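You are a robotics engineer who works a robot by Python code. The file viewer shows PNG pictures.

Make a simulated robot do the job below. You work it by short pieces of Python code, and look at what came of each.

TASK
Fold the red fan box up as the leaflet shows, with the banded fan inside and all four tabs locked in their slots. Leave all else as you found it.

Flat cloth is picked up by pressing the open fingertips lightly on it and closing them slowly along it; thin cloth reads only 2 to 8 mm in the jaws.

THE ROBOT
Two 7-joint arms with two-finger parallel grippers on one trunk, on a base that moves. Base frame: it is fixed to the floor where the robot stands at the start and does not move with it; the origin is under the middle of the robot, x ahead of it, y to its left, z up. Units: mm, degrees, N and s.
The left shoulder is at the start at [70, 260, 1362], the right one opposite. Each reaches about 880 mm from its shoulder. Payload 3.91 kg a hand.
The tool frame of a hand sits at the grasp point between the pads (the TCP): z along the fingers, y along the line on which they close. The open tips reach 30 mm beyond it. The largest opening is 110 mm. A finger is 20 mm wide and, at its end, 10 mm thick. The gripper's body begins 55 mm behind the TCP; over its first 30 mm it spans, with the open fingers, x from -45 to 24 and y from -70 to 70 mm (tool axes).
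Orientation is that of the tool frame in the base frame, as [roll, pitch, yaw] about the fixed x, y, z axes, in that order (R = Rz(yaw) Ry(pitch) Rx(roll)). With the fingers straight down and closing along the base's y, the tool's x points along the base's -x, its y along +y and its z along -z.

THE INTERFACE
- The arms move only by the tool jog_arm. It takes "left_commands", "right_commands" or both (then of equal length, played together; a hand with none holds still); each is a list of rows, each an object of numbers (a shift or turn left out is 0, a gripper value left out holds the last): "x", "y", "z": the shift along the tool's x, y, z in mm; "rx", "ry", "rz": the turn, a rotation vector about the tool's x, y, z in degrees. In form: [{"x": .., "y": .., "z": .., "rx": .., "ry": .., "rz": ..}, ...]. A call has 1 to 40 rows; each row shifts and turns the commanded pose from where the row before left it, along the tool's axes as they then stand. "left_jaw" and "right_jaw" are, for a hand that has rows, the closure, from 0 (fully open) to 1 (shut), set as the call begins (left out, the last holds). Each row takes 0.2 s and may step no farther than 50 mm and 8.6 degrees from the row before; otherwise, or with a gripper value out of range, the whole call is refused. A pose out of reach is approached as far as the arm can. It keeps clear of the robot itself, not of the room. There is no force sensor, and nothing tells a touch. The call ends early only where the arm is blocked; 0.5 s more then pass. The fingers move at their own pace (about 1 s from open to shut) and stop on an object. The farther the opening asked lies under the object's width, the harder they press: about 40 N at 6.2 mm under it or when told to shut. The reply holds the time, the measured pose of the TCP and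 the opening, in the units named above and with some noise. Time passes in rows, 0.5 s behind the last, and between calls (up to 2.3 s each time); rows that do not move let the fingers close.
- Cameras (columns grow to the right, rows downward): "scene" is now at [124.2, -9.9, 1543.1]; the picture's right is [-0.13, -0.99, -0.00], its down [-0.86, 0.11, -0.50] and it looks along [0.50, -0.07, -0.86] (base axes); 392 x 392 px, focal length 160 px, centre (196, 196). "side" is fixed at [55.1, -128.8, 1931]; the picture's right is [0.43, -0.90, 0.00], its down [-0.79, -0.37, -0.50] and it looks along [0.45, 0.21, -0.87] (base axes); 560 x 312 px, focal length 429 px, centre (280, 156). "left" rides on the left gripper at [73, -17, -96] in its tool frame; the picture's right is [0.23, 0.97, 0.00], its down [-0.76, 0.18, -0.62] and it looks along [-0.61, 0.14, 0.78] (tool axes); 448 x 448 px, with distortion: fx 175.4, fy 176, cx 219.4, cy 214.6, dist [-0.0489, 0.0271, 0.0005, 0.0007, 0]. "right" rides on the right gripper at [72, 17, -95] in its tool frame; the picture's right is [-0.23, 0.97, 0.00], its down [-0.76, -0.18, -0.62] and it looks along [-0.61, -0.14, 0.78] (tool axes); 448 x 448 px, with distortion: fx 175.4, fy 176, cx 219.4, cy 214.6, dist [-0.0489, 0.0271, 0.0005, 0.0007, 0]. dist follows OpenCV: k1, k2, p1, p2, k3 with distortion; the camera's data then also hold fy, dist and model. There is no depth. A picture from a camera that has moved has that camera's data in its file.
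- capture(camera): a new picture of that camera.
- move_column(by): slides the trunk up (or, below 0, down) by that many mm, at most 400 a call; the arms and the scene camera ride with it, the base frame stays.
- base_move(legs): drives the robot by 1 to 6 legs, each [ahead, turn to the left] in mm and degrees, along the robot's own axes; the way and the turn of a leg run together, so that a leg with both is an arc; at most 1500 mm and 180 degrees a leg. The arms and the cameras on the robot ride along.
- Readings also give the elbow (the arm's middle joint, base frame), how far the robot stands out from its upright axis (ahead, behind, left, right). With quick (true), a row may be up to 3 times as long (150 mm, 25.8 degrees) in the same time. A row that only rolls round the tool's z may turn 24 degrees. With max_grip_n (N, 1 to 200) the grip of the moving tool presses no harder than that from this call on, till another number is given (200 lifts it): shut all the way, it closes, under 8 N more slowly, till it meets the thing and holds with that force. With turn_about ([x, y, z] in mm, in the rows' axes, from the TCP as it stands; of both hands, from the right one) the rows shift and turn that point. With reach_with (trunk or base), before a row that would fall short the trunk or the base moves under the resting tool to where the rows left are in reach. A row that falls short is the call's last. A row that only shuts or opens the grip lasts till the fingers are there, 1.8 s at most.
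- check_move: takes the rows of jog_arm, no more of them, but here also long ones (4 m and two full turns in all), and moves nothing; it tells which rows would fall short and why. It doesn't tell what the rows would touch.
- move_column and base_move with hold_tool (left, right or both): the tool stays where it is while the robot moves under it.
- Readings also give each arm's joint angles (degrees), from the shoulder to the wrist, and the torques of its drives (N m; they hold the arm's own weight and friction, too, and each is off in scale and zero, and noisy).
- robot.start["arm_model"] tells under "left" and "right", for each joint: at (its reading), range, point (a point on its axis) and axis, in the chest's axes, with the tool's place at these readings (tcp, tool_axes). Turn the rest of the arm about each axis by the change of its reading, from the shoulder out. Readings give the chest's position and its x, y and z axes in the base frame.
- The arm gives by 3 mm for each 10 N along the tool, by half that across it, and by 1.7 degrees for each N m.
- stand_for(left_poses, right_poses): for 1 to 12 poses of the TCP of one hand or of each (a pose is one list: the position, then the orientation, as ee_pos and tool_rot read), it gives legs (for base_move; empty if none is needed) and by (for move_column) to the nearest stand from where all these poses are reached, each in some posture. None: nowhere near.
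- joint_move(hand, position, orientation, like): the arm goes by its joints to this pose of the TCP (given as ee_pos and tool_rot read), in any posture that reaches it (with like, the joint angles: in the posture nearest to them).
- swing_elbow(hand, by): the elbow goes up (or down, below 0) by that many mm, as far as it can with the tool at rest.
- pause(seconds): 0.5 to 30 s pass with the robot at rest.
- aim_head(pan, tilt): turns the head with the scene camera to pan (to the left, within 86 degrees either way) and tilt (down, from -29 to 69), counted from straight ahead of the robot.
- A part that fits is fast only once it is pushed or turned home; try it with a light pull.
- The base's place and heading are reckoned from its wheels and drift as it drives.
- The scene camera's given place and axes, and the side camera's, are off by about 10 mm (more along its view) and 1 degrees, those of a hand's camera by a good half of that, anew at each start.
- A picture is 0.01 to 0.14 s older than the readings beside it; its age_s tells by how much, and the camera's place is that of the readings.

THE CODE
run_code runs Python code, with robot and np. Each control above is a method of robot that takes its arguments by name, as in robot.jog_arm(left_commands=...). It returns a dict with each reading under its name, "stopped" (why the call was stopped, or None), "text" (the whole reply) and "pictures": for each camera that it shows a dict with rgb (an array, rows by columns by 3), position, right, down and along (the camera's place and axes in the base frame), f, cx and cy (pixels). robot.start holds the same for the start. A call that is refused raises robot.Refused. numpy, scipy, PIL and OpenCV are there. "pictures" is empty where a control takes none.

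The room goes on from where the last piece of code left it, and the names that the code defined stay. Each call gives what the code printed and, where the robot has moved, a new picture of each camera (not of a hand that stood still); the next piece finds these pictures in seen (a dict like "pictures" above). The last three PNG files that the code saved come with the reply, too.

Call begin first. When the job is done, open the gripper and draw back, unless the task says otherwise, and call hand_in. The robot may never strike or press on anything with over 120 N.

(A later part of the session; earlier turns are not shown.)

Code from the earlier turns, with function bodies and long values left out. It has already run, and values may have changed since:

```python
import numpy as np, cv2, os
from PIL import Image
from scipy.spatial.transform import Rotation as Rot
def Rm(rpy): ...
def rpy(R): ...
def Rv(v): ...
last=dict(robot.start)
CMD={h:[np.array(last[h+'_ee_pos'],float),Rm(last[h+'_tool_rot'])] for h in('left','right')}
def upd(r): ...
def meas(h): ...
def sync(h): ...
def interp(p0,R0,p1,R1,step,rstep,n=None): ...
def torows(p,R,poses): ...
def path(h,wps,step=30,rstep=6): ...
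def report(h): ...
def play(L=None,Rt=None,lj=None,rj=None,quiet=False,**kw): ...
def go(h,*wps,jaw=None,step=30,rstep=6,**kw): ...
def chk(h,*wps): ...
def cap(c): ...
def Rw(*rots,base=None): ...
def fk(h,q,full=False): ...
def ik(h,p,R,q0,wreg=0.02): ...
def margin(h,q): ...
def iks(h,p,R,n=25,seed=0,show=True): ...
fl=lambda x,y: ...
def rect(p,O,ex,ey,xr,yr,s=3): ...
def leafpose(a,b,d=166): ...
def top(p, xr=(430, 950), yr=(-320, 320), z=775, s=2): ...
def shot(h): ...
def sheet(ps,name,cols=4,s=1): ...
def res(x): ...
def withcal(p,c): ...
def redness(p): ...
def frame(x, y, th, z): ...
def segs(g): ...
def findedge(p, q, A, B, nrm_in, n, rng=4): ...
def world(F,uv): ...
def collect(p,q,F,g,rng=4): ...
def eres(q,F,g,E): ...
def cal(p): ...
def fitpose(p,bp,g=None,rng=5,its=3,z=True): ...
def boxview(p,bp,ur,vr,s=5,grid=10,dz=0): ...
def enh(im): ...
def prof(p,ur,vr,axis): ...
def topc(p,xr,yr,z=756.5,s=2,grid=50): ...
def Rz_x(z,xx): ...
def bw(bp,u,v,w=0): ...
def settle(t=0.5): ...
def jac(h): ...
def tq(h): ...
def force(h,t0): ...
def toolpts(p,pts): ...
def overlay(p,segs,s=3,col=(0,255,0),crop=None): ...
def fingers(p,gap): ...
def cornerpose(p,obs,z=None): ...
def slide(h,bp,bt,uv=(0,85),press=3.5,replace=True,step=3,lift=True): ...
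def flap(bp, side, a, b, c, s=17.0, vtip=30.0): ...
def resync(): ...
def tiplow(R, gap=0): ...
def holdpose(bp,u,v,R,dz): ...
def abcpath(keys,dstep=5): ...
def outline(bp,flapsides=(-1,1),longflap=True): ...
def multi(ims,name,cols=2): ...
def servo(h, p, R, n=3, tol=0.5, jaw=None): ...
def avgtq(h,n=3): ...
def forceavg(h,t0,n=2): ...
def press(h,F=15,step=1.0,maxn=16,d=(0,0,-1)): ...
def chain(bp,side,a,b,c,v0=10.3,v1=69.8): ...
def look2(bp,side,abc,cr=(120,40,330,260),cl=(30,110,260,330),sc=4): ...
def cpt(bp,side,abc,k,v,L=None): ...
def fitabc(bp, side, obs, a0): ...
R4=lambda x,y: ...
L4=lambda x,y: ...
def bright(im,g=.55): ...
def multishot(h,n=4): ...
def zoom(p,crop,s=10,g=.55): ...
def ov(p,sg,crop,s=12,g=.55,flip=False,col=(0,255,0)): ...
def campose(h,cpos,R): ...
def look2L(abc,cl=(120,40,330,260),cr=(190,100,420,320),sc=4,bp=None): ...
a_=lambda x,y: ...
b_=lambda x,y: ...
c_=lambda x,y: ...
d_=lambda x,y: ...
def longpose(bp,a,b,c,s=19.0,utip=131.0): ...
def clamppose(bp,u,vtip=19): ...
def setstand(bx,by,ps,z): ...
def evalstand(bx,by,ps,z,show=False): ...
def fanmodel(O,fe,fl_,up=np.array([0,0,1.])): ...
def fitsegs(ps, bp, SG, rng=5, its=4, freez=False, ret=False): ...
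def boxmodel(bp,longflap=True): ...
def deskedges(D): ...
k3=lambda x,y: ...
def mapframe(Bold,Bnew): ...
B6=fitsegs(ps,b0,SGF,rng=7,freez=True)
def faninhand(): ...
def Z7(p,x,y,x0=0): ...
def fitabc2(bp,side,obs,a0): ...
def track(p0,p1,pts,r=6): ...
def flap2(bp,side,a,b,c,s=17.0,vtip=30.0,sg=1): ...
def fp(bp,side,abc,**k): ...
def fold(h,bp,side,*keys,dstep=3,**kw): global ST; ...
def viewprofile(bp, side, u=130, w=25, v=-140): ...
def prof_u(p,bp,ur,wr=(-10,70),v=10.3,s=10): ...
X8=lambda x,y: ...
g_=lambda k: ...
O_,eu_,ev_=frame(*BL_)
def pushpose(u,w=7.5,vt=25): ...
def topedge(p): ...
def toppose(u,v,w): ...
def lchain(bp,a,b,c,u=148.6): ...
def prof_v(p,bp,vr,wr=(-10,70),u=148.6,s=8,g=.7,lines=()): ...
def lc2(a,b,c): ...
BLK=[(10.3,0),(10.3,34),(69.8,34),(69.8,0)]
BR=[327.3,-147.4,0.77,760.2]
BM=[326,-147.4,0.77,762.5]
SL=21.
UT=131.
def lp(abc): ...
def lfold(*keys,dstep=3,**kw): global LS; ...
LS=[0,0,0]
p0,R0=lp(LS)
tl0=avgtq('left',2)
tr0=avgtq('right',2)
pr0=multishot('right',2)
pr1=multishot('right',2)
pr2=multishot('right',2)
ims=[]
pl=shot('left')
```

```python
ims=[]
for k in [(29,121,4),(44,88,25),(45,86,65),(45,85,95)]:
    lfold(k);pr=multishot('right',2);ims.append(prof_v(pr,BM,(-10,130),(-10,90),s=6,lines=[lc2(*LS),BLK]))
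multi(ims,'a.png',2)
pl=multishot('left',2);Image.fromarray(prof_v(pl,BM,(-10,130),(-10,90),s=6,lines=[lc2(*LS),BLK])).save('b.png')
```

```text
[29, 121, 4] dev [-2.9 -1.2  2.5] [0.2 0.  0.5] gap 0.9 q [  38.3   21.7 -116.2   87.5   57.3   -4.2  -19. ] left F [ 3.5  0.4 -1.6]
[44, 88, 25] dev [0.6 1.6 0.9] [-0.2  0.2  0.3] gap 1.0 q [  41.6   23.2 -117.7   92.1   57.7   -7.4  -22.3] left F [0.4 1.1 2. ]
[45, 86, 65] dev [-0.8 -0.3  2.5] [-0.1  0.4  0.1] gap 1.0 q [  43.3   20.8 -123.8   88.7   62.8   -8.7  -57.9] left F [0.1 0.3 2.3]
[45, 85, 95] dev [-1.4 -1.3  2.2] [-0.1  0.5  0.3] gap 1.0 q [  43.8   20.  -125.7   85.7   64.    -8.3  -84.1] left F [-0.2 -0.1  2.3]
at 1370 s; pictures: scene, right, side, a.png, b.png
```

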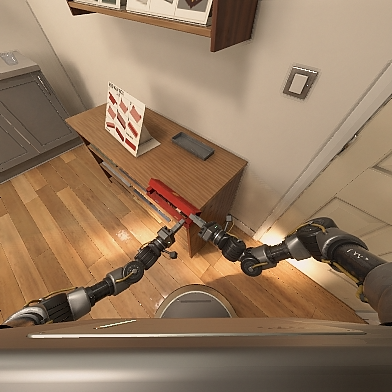

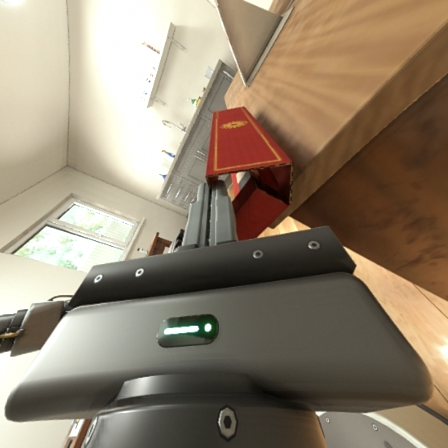

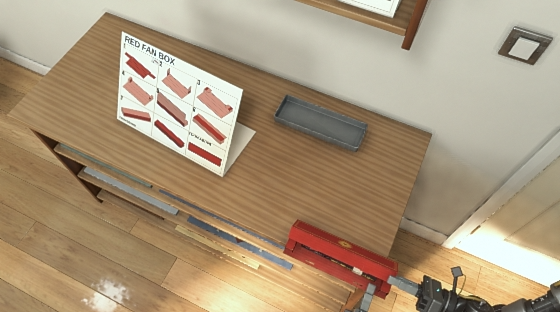

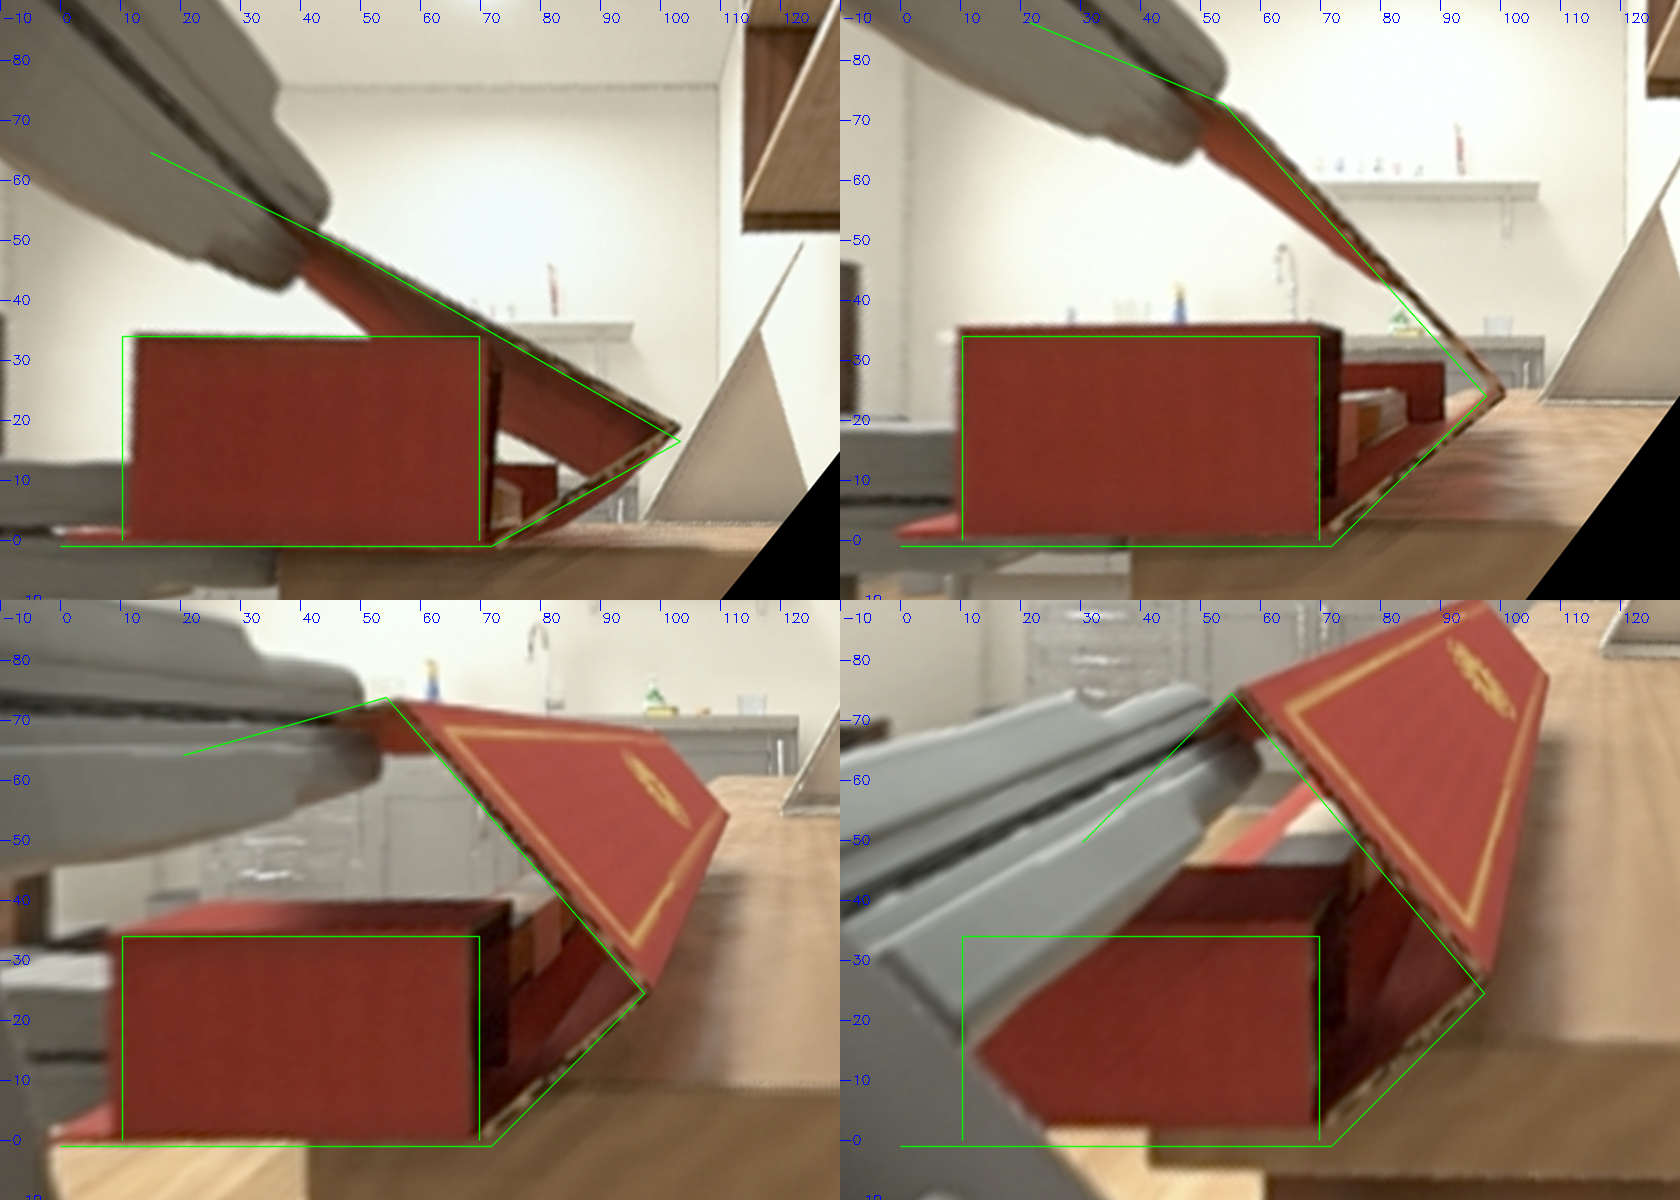

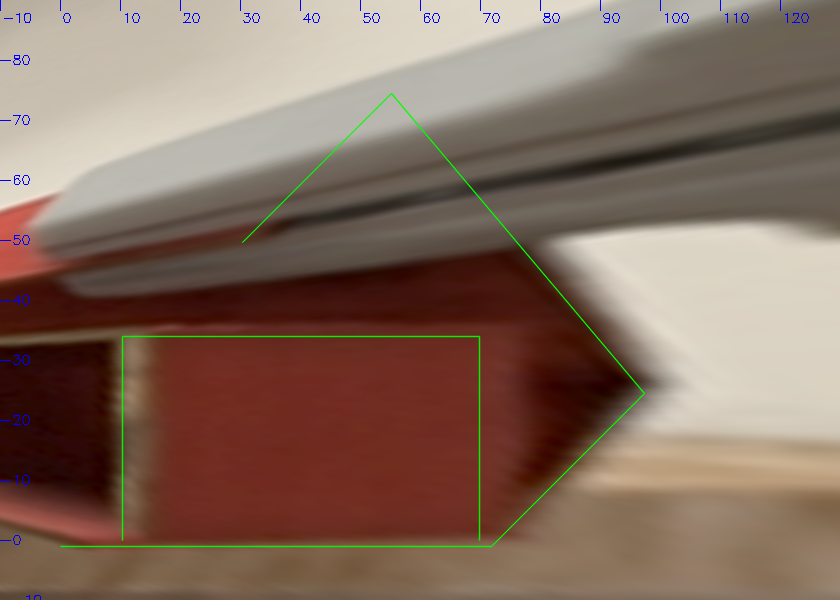

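```python
lfold((47,86,72))
go('right',CMD['right'][0],jaw=1-14/110);settle(1)
go('right',CMD['right'][0]+45*eu_,step=8)
Rs=longpose(BR,90,0,0)[1]
pcam,_=campose('right',bw(BR,300,45,20),Rs);print(pcam)
go('right',(bw(BR,215,55,95),Rs),(pcam,Rs),rstep=8);settle(1)
pr=multishot('right',3);pl=multishot('left',2)
multi([prof_v(pr,BM,(-20,120),(-10,90),s=7,lines=[lc2(*LS),BLK]),zoom(pl,(100,60,330,290),3,.7)],'a.png',2)
```

```text
[47, 86, 72] dev [0.8 0.4 1.4] [-0.   0.1  0.2] gap 0.9 q [  41.7   21.1 -121.4   87.7   61.    -7.   -67.5] left F [-0.6  0.6  0.8]
right pos [ 362.2 -306.5  827.3] err [0.  1.4 2.8] roterr [-0.   0.1  0.2] gap 13.9 q [  41.8   21.  -121.3   87.8   61.    -7.2  -67.6]
right pos [ 361.6 -353.   826.5] err [-1.2 -0.1  2. ] roterr [-0.   0.1  0.2] gap 13.9 q [  40.3   25.6 -124.    93.4   64.5   -5.   -71.5]
[ 392.  -351.5  852.2]
right pos [ 391.1 -352.1  853.9] err [-0.9 -0.6  1.7] roterr [-0.2  0.2  0. ] gap 13.9 q [  36.1   33.  -107.8   99.6   50.2   -1.8   39.9]
at 1381 s; pictures: scene, right, side, a.png
```

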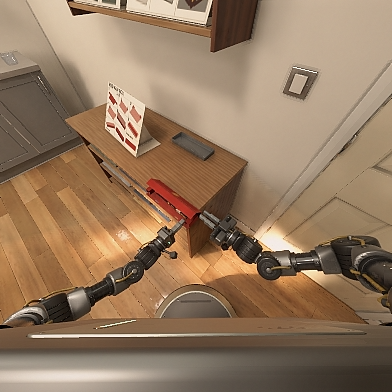

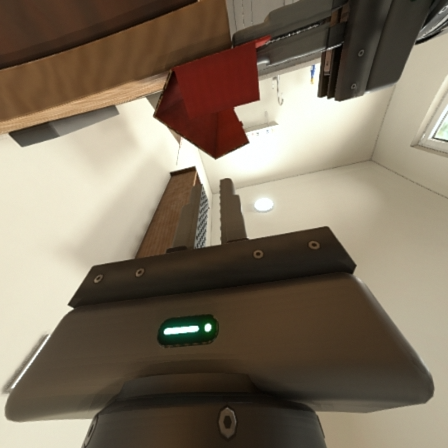

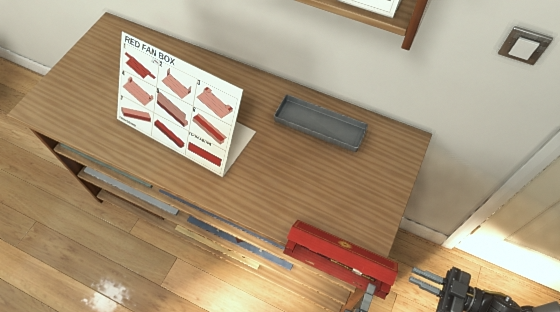

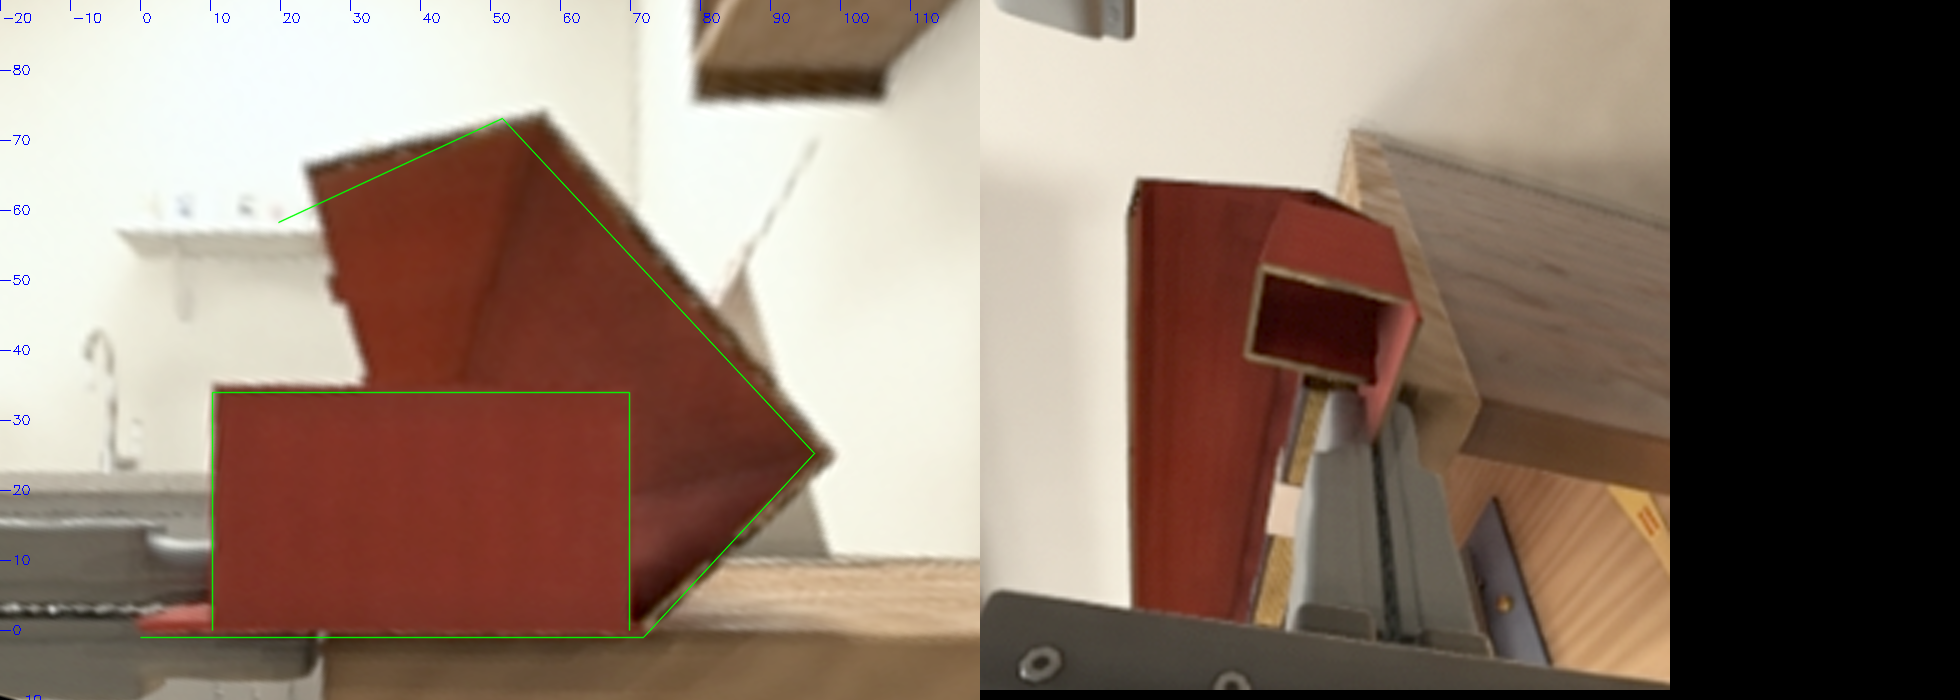

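```python
LE=63.5
def spose(vb,gap,w=20,utip=124): return bw(BR,utip+30,vb-gap/2,w),Rs
p,_=spose(103,110)
chk('right',(p+50*eu_,Rs),(p,Rs),spose(73.5,90))
go('right',(p+50*eu_,Rs),jaw=0);go('right',p,step=8);settle(1)
pr=multishot('right',2);pl=multishot('left',2)
multi([zoom(pr,(70,60,370,290),3,.6)[::-1,::-1],zoom(pl,(100,60,330,290),3,.7)],'a.png',2)
```

```text
every row is in reach
right pos [ 377.6 -352.   782.4] err [-0.5 -1.3  2.2] roterr [0.1 0.2 0. ] gap 110.0 q [  29.6   26.3 -106.9   82.7   52.7    6.8   44.7]
right pos [ 375.7 -301.3  782.3] err [-1.7 -0.6  2.1] roterr [0.  0.2 0.1] gap 110.0 q [  31.1   20.7 -104.    76.4   48.9    5.8   47.1]
at 1385 s; pictures: scene, right, side, a.png
```

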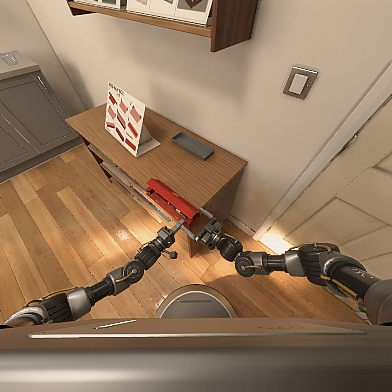

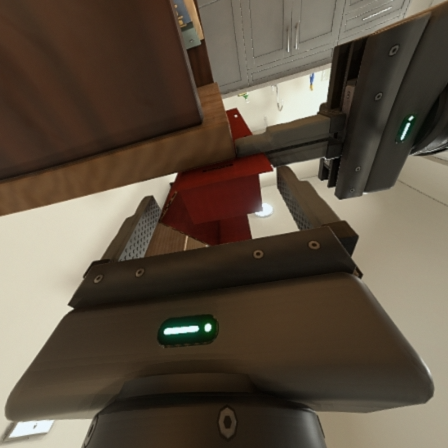

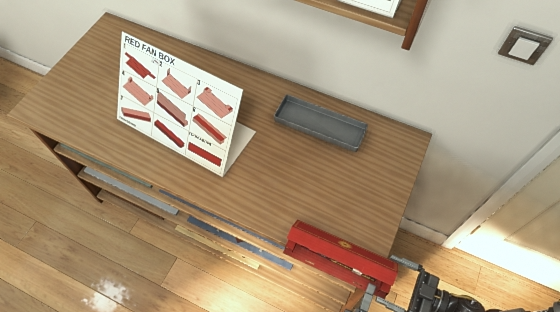

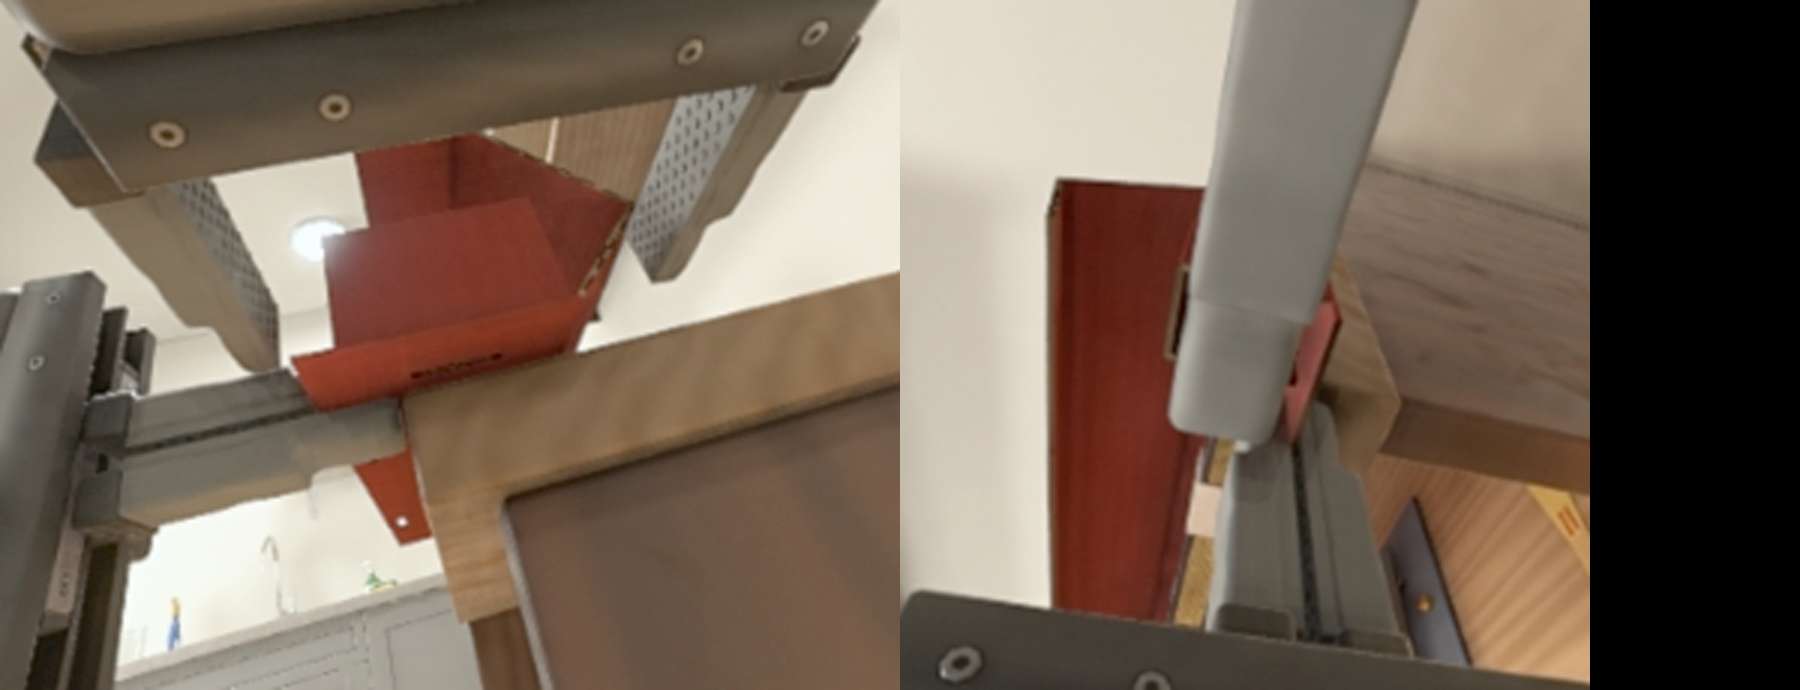

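```python
ims=[];tr0=avgtq('right',2)
for vb,g in [(92,110),(84,104),(78,98),(74,94)]:
    go('right',spose(vb,g),jaw=1-g/110,step=3,quiet=True);f=forceavg('right',tr0,1);print(vb,g,last['right_finger_gap'],f,forceavg('left',tl0,1))
    pr=multishot('right',2);ims.append(prof_v(pr,BM,(-35,105),(-15,75),s=6,g=.6,lines=[BLK]))
multi(ims,'a.png',2)
pl=multishot('left',2);Image.fromarray(zoom(pl,(100,60,330,290),4,.7)).save('b.png')
```

```text
92 110 110.0 [ 4.9 -1.   2.2] [-3.7 -0.3 -0.9]
84 104 105.0 [ 7.1 -2.   5.1] [-4.3  0.1 -1.5]
78 98 98.2 [4.7 0.4 1.6] [-3.3 -0.9 -1.2]
74 94 94.8 [5.8 0.7 1.8] [-4.6 -1.1 -0.7]
at 1394 s; pictures: scene, right, side, a.png, b.png
```

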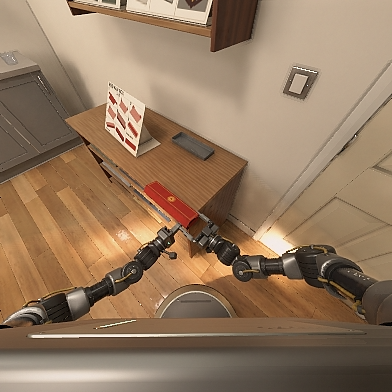

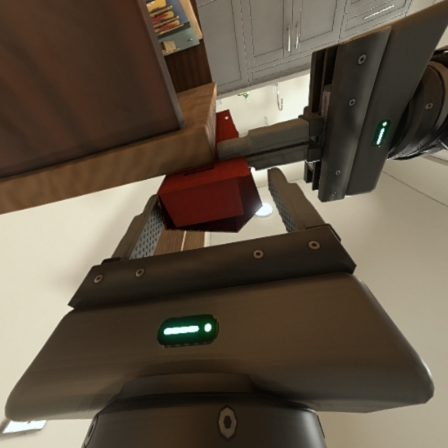

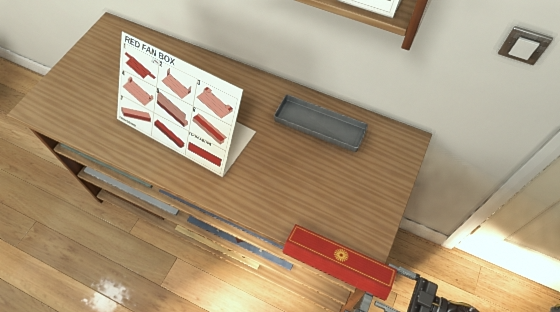

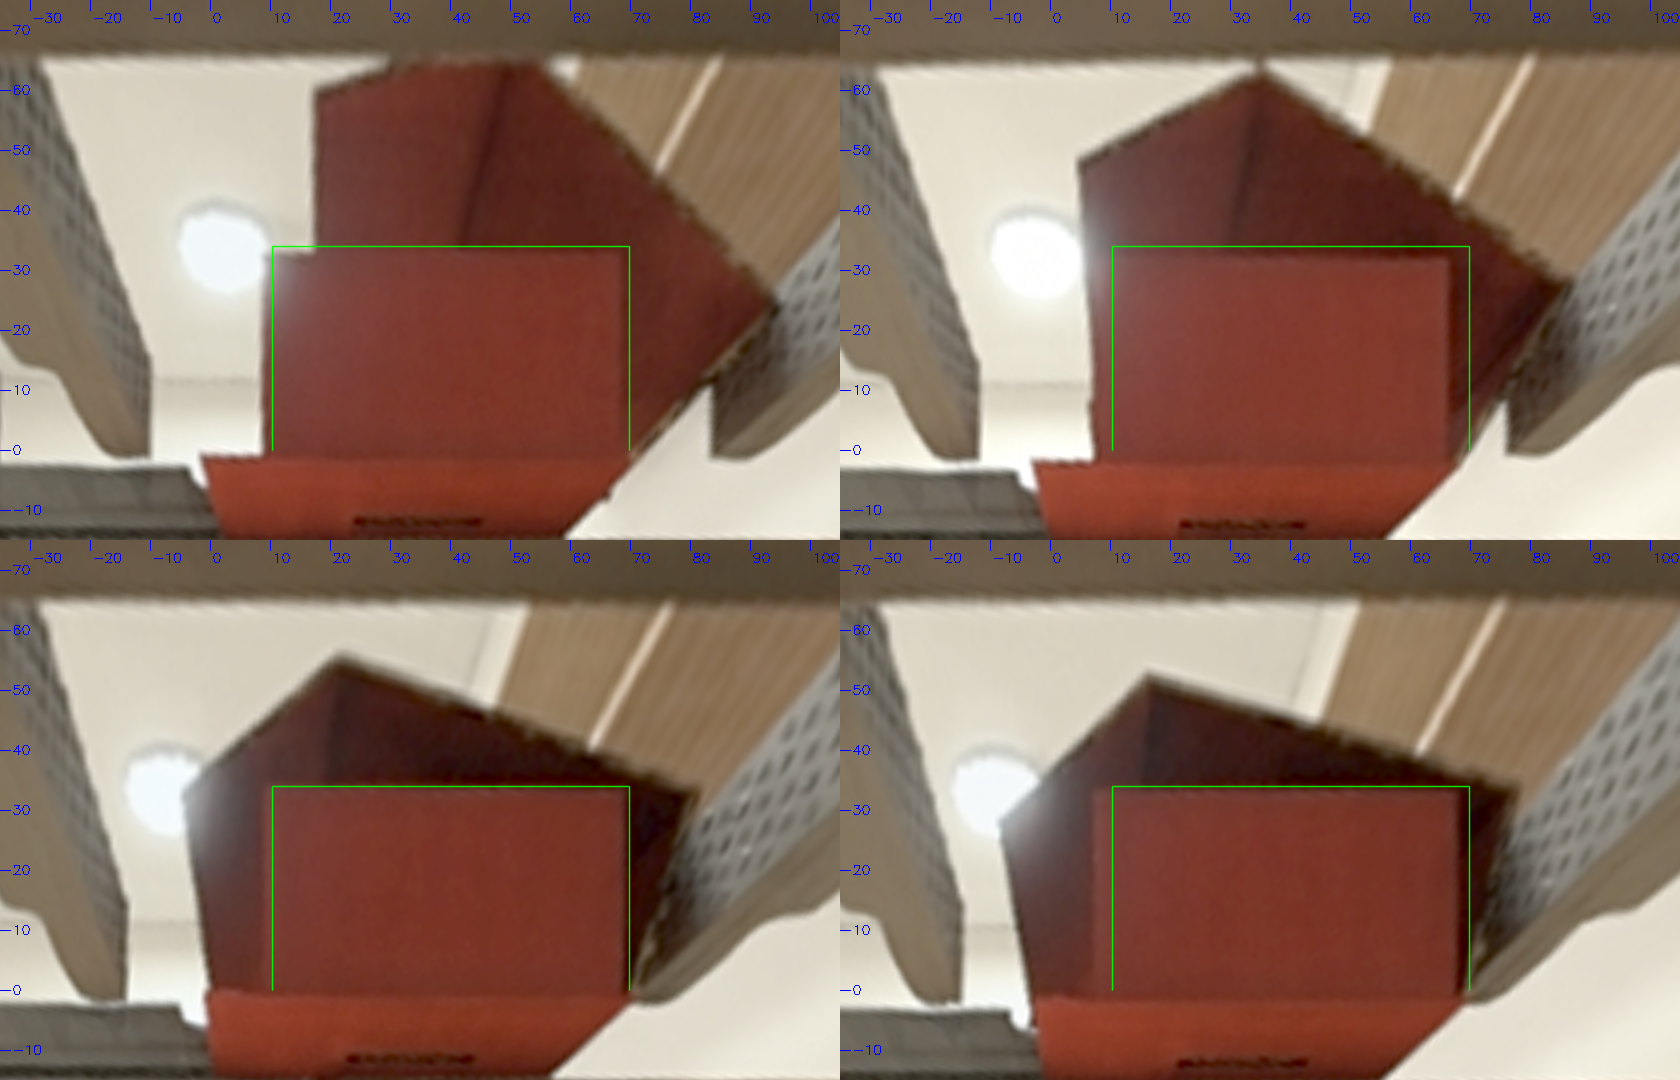

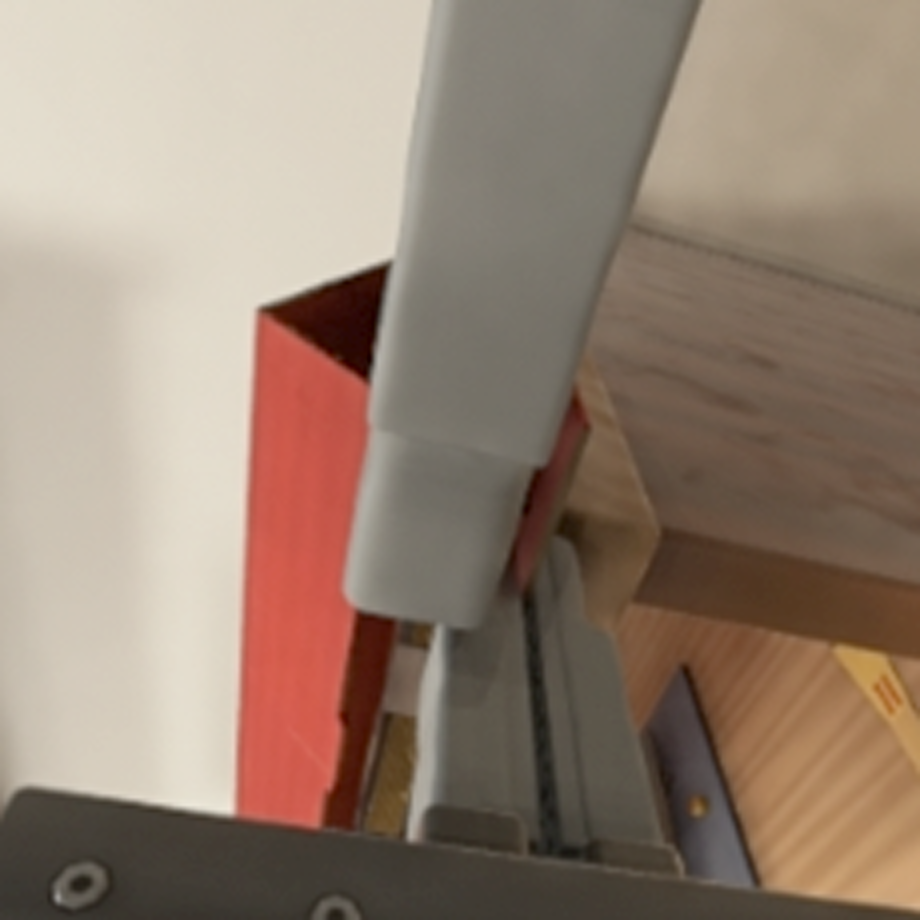

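```python
ims=[]
for vb,g in [(70,90),(67,86)]:
    go('right',spose(vb,g),jaw=1-g/110,step=2,quiet=True);f=forceavg('right',tr0,1);print(vb,g,last['right_finger_gap'],f,forceavg('left',tl0,1))
    pr=multishot('right',2);ims.append(prof_v(pr,BM,(-35,105),(-15,75),s=6,g=.6,lines=[BLK]))
pl=multishot('left',2);ims+=[zoom(pl,(130,110,290,290),4,.7),zoom(pr,(130,90,330,250),4,.6)[::-1,::-1]]
multi(ims,'a.png',2)
```

```text
70 90 90.4 [5.5 1.6 2.3] [-4.2 -1.  -1.5]
67 86 89.6 [ 5.8  1.3 -1.3] [-5.  -0.2  0.2]
at 1397 s; pictures: scene, right, side, a.png
```

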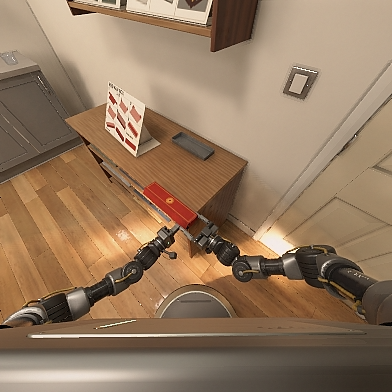

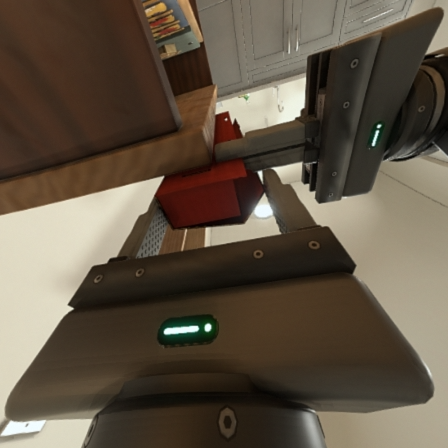

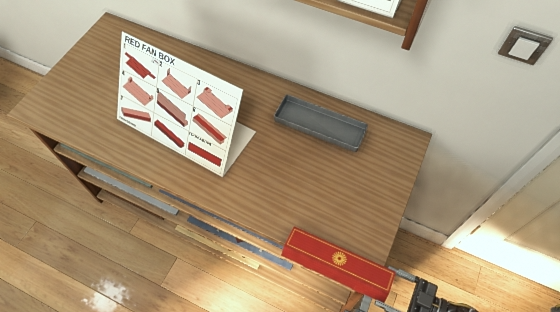

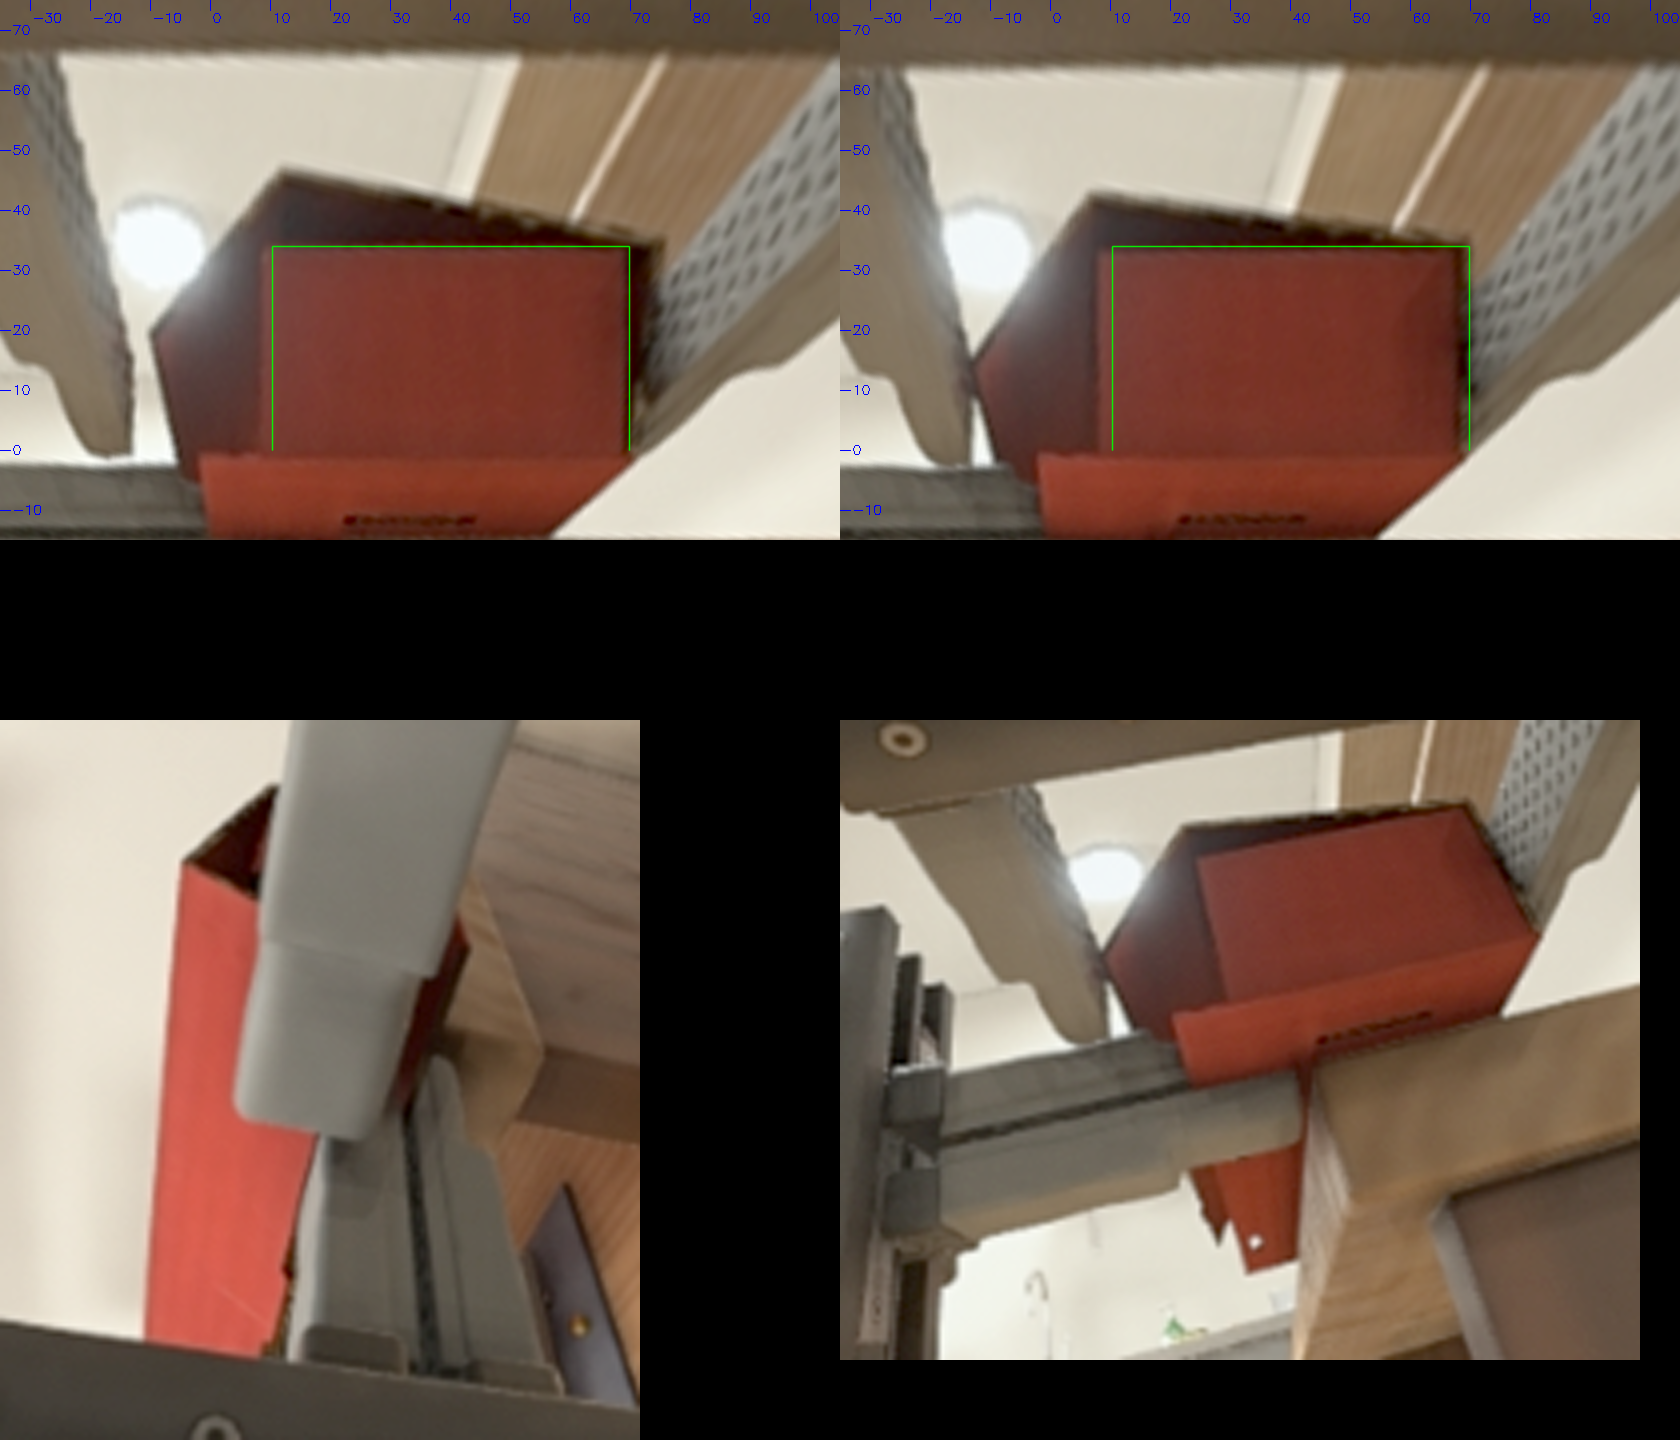

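```python
ims=[]
for vb,g,w in [(68,82,18),(69,76,17),(70,71,16),(70.5,66.5,15.5)]:
    go('right',spose(vb,g,w),jaw=1-g/110,step=2,quiet=True);settle(1);f=forceavg('right',tr0,1);print(vb,g,last['right_finger_gap'],f,forceavg('left',tl0,1))
    pr=multishot('right',2);ims.append(prof_v(pr,BM,(-35,105),(-15,75),s=6,g=.6,lines=[BLK]))
multi(ims,'a.png',2)
pl=multishot('left',2);multi([zoom(pl,(130,110,290,290),4,.7),zoom(pr,(130,90,330,250),5,.6)[::-1,::-1]],'b.png',2)
```

```text
68 82 81.2 [ 6.1 -0.8  0.6] [-7.6  0.   0.1]
69 76 77.1 [3.8 1.3 1.1] [-2.8  0.1 -1.1]
70 71 72.0 [ 4.6  0.1 -0.2] [-4.   0.1 -0.4]
70.5 66.5 70.6 [ 2.   0.6 -0.3] [-2.5 -0.6  0.9]
at 1410 s; pictures: scene, right, side, a.png, b.png
```

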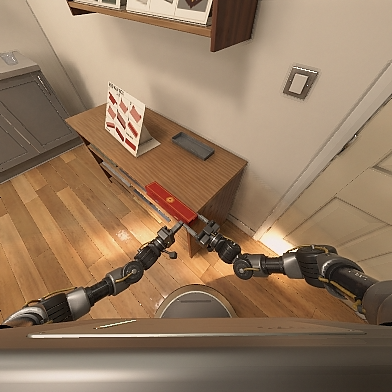

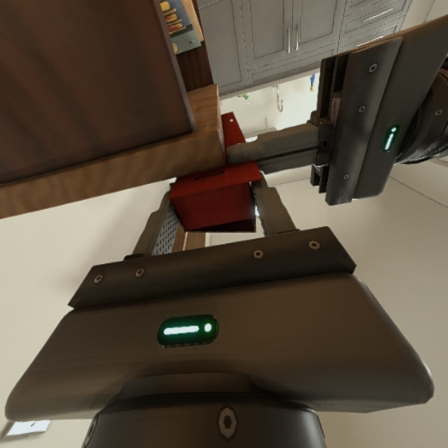

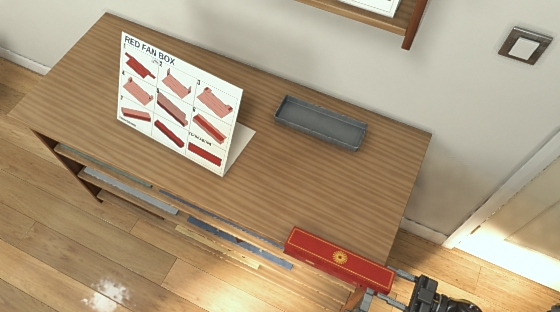

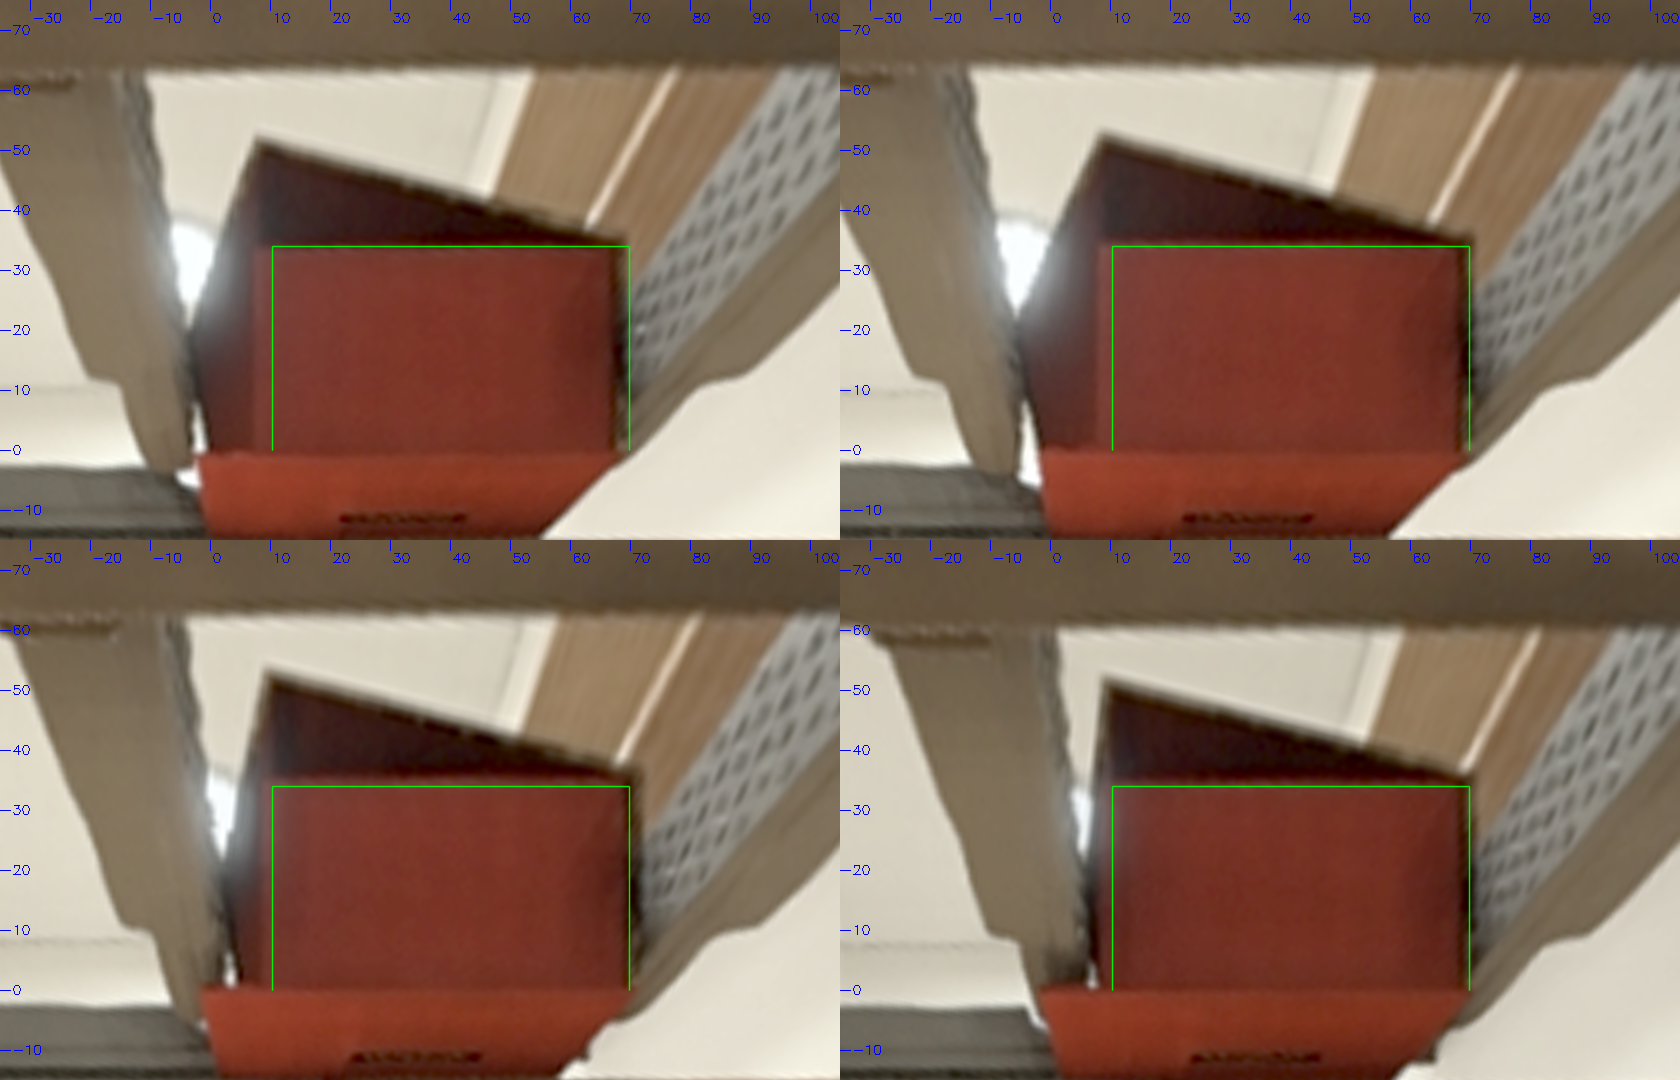

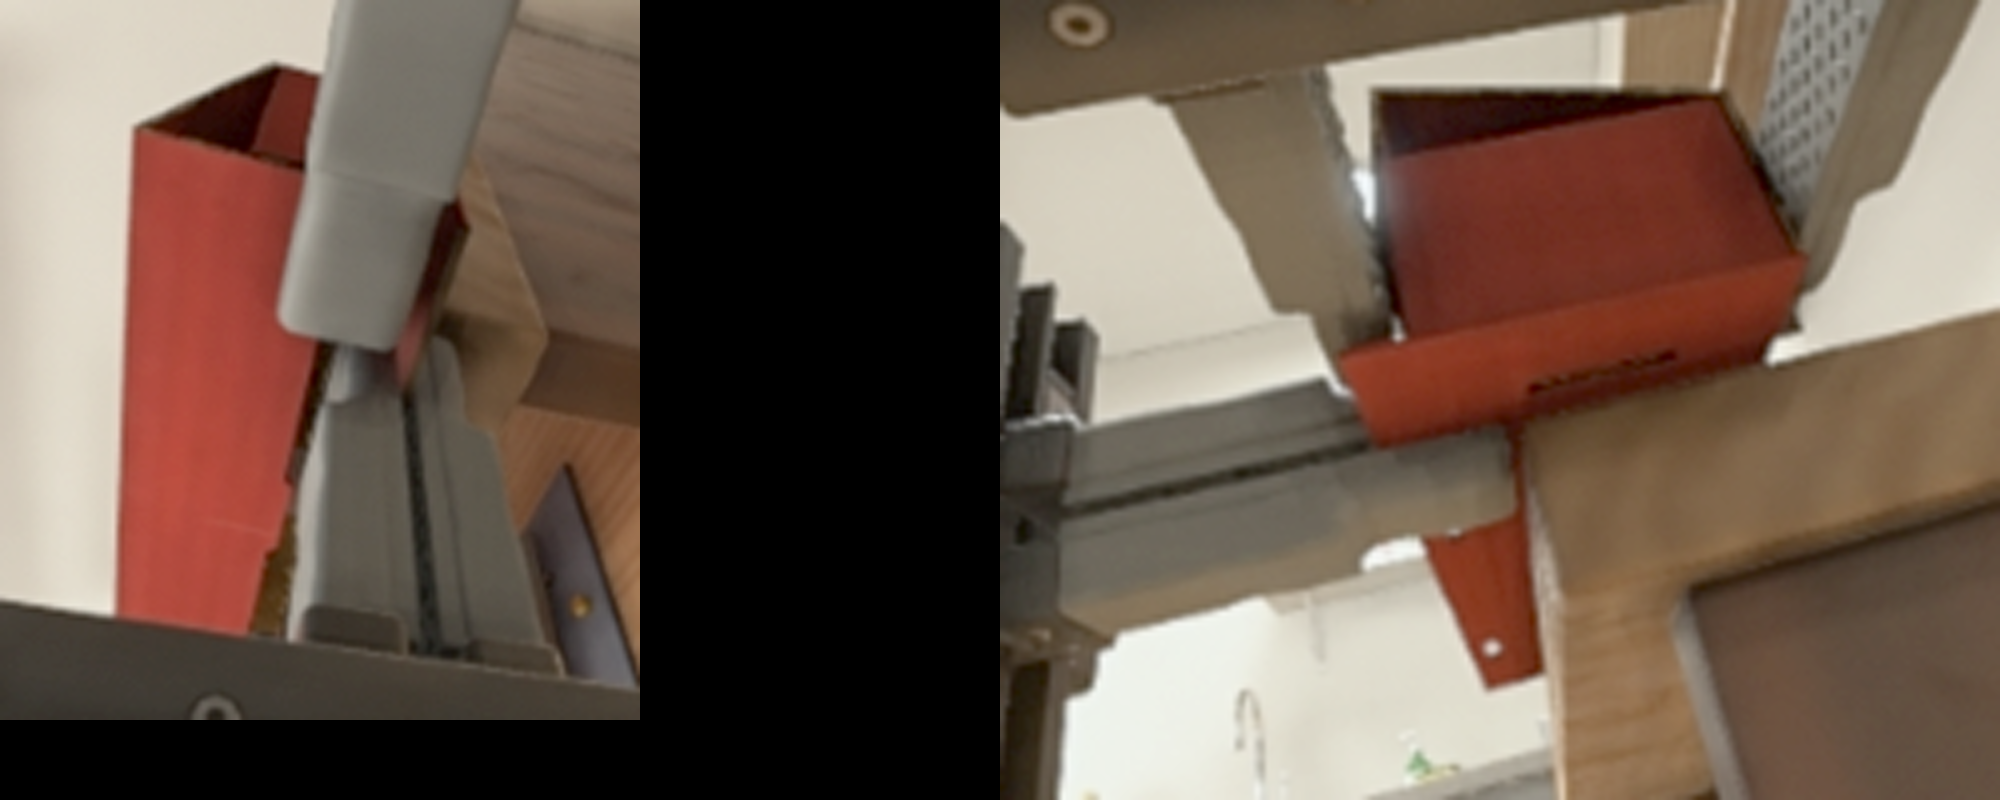

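```python
ims=[]
for i in range(6):
    settle(.7);g=last['right_finger_gap'];pr=shot('right');print(g,last['right_finger_gap'],meas('right')[0])
    if i%2==0: ims.append(prof_v(pr,BM,(-15,85),(-15,60),s=6,g=.6,lines=[BLK]))
multi(ims,'a.png',3)
print(last['text'])
```

```text
65.8 65.8 [ 366.2 -300.8  777.9]
70.1 70.1 [ 365.2 -300.5  778.3]
66.3 66.3 [ 365.4 -301.2  776.6]
65.9 65.9 [ 365.7 -301.2  777.1]
70.1 70.1 [ 364.9 -300.8  777.8]
66.0 66.0 [ 365.3 -299.8  777.4]
taken
at 1414 s; pictures: scene, right, side, a.png
```

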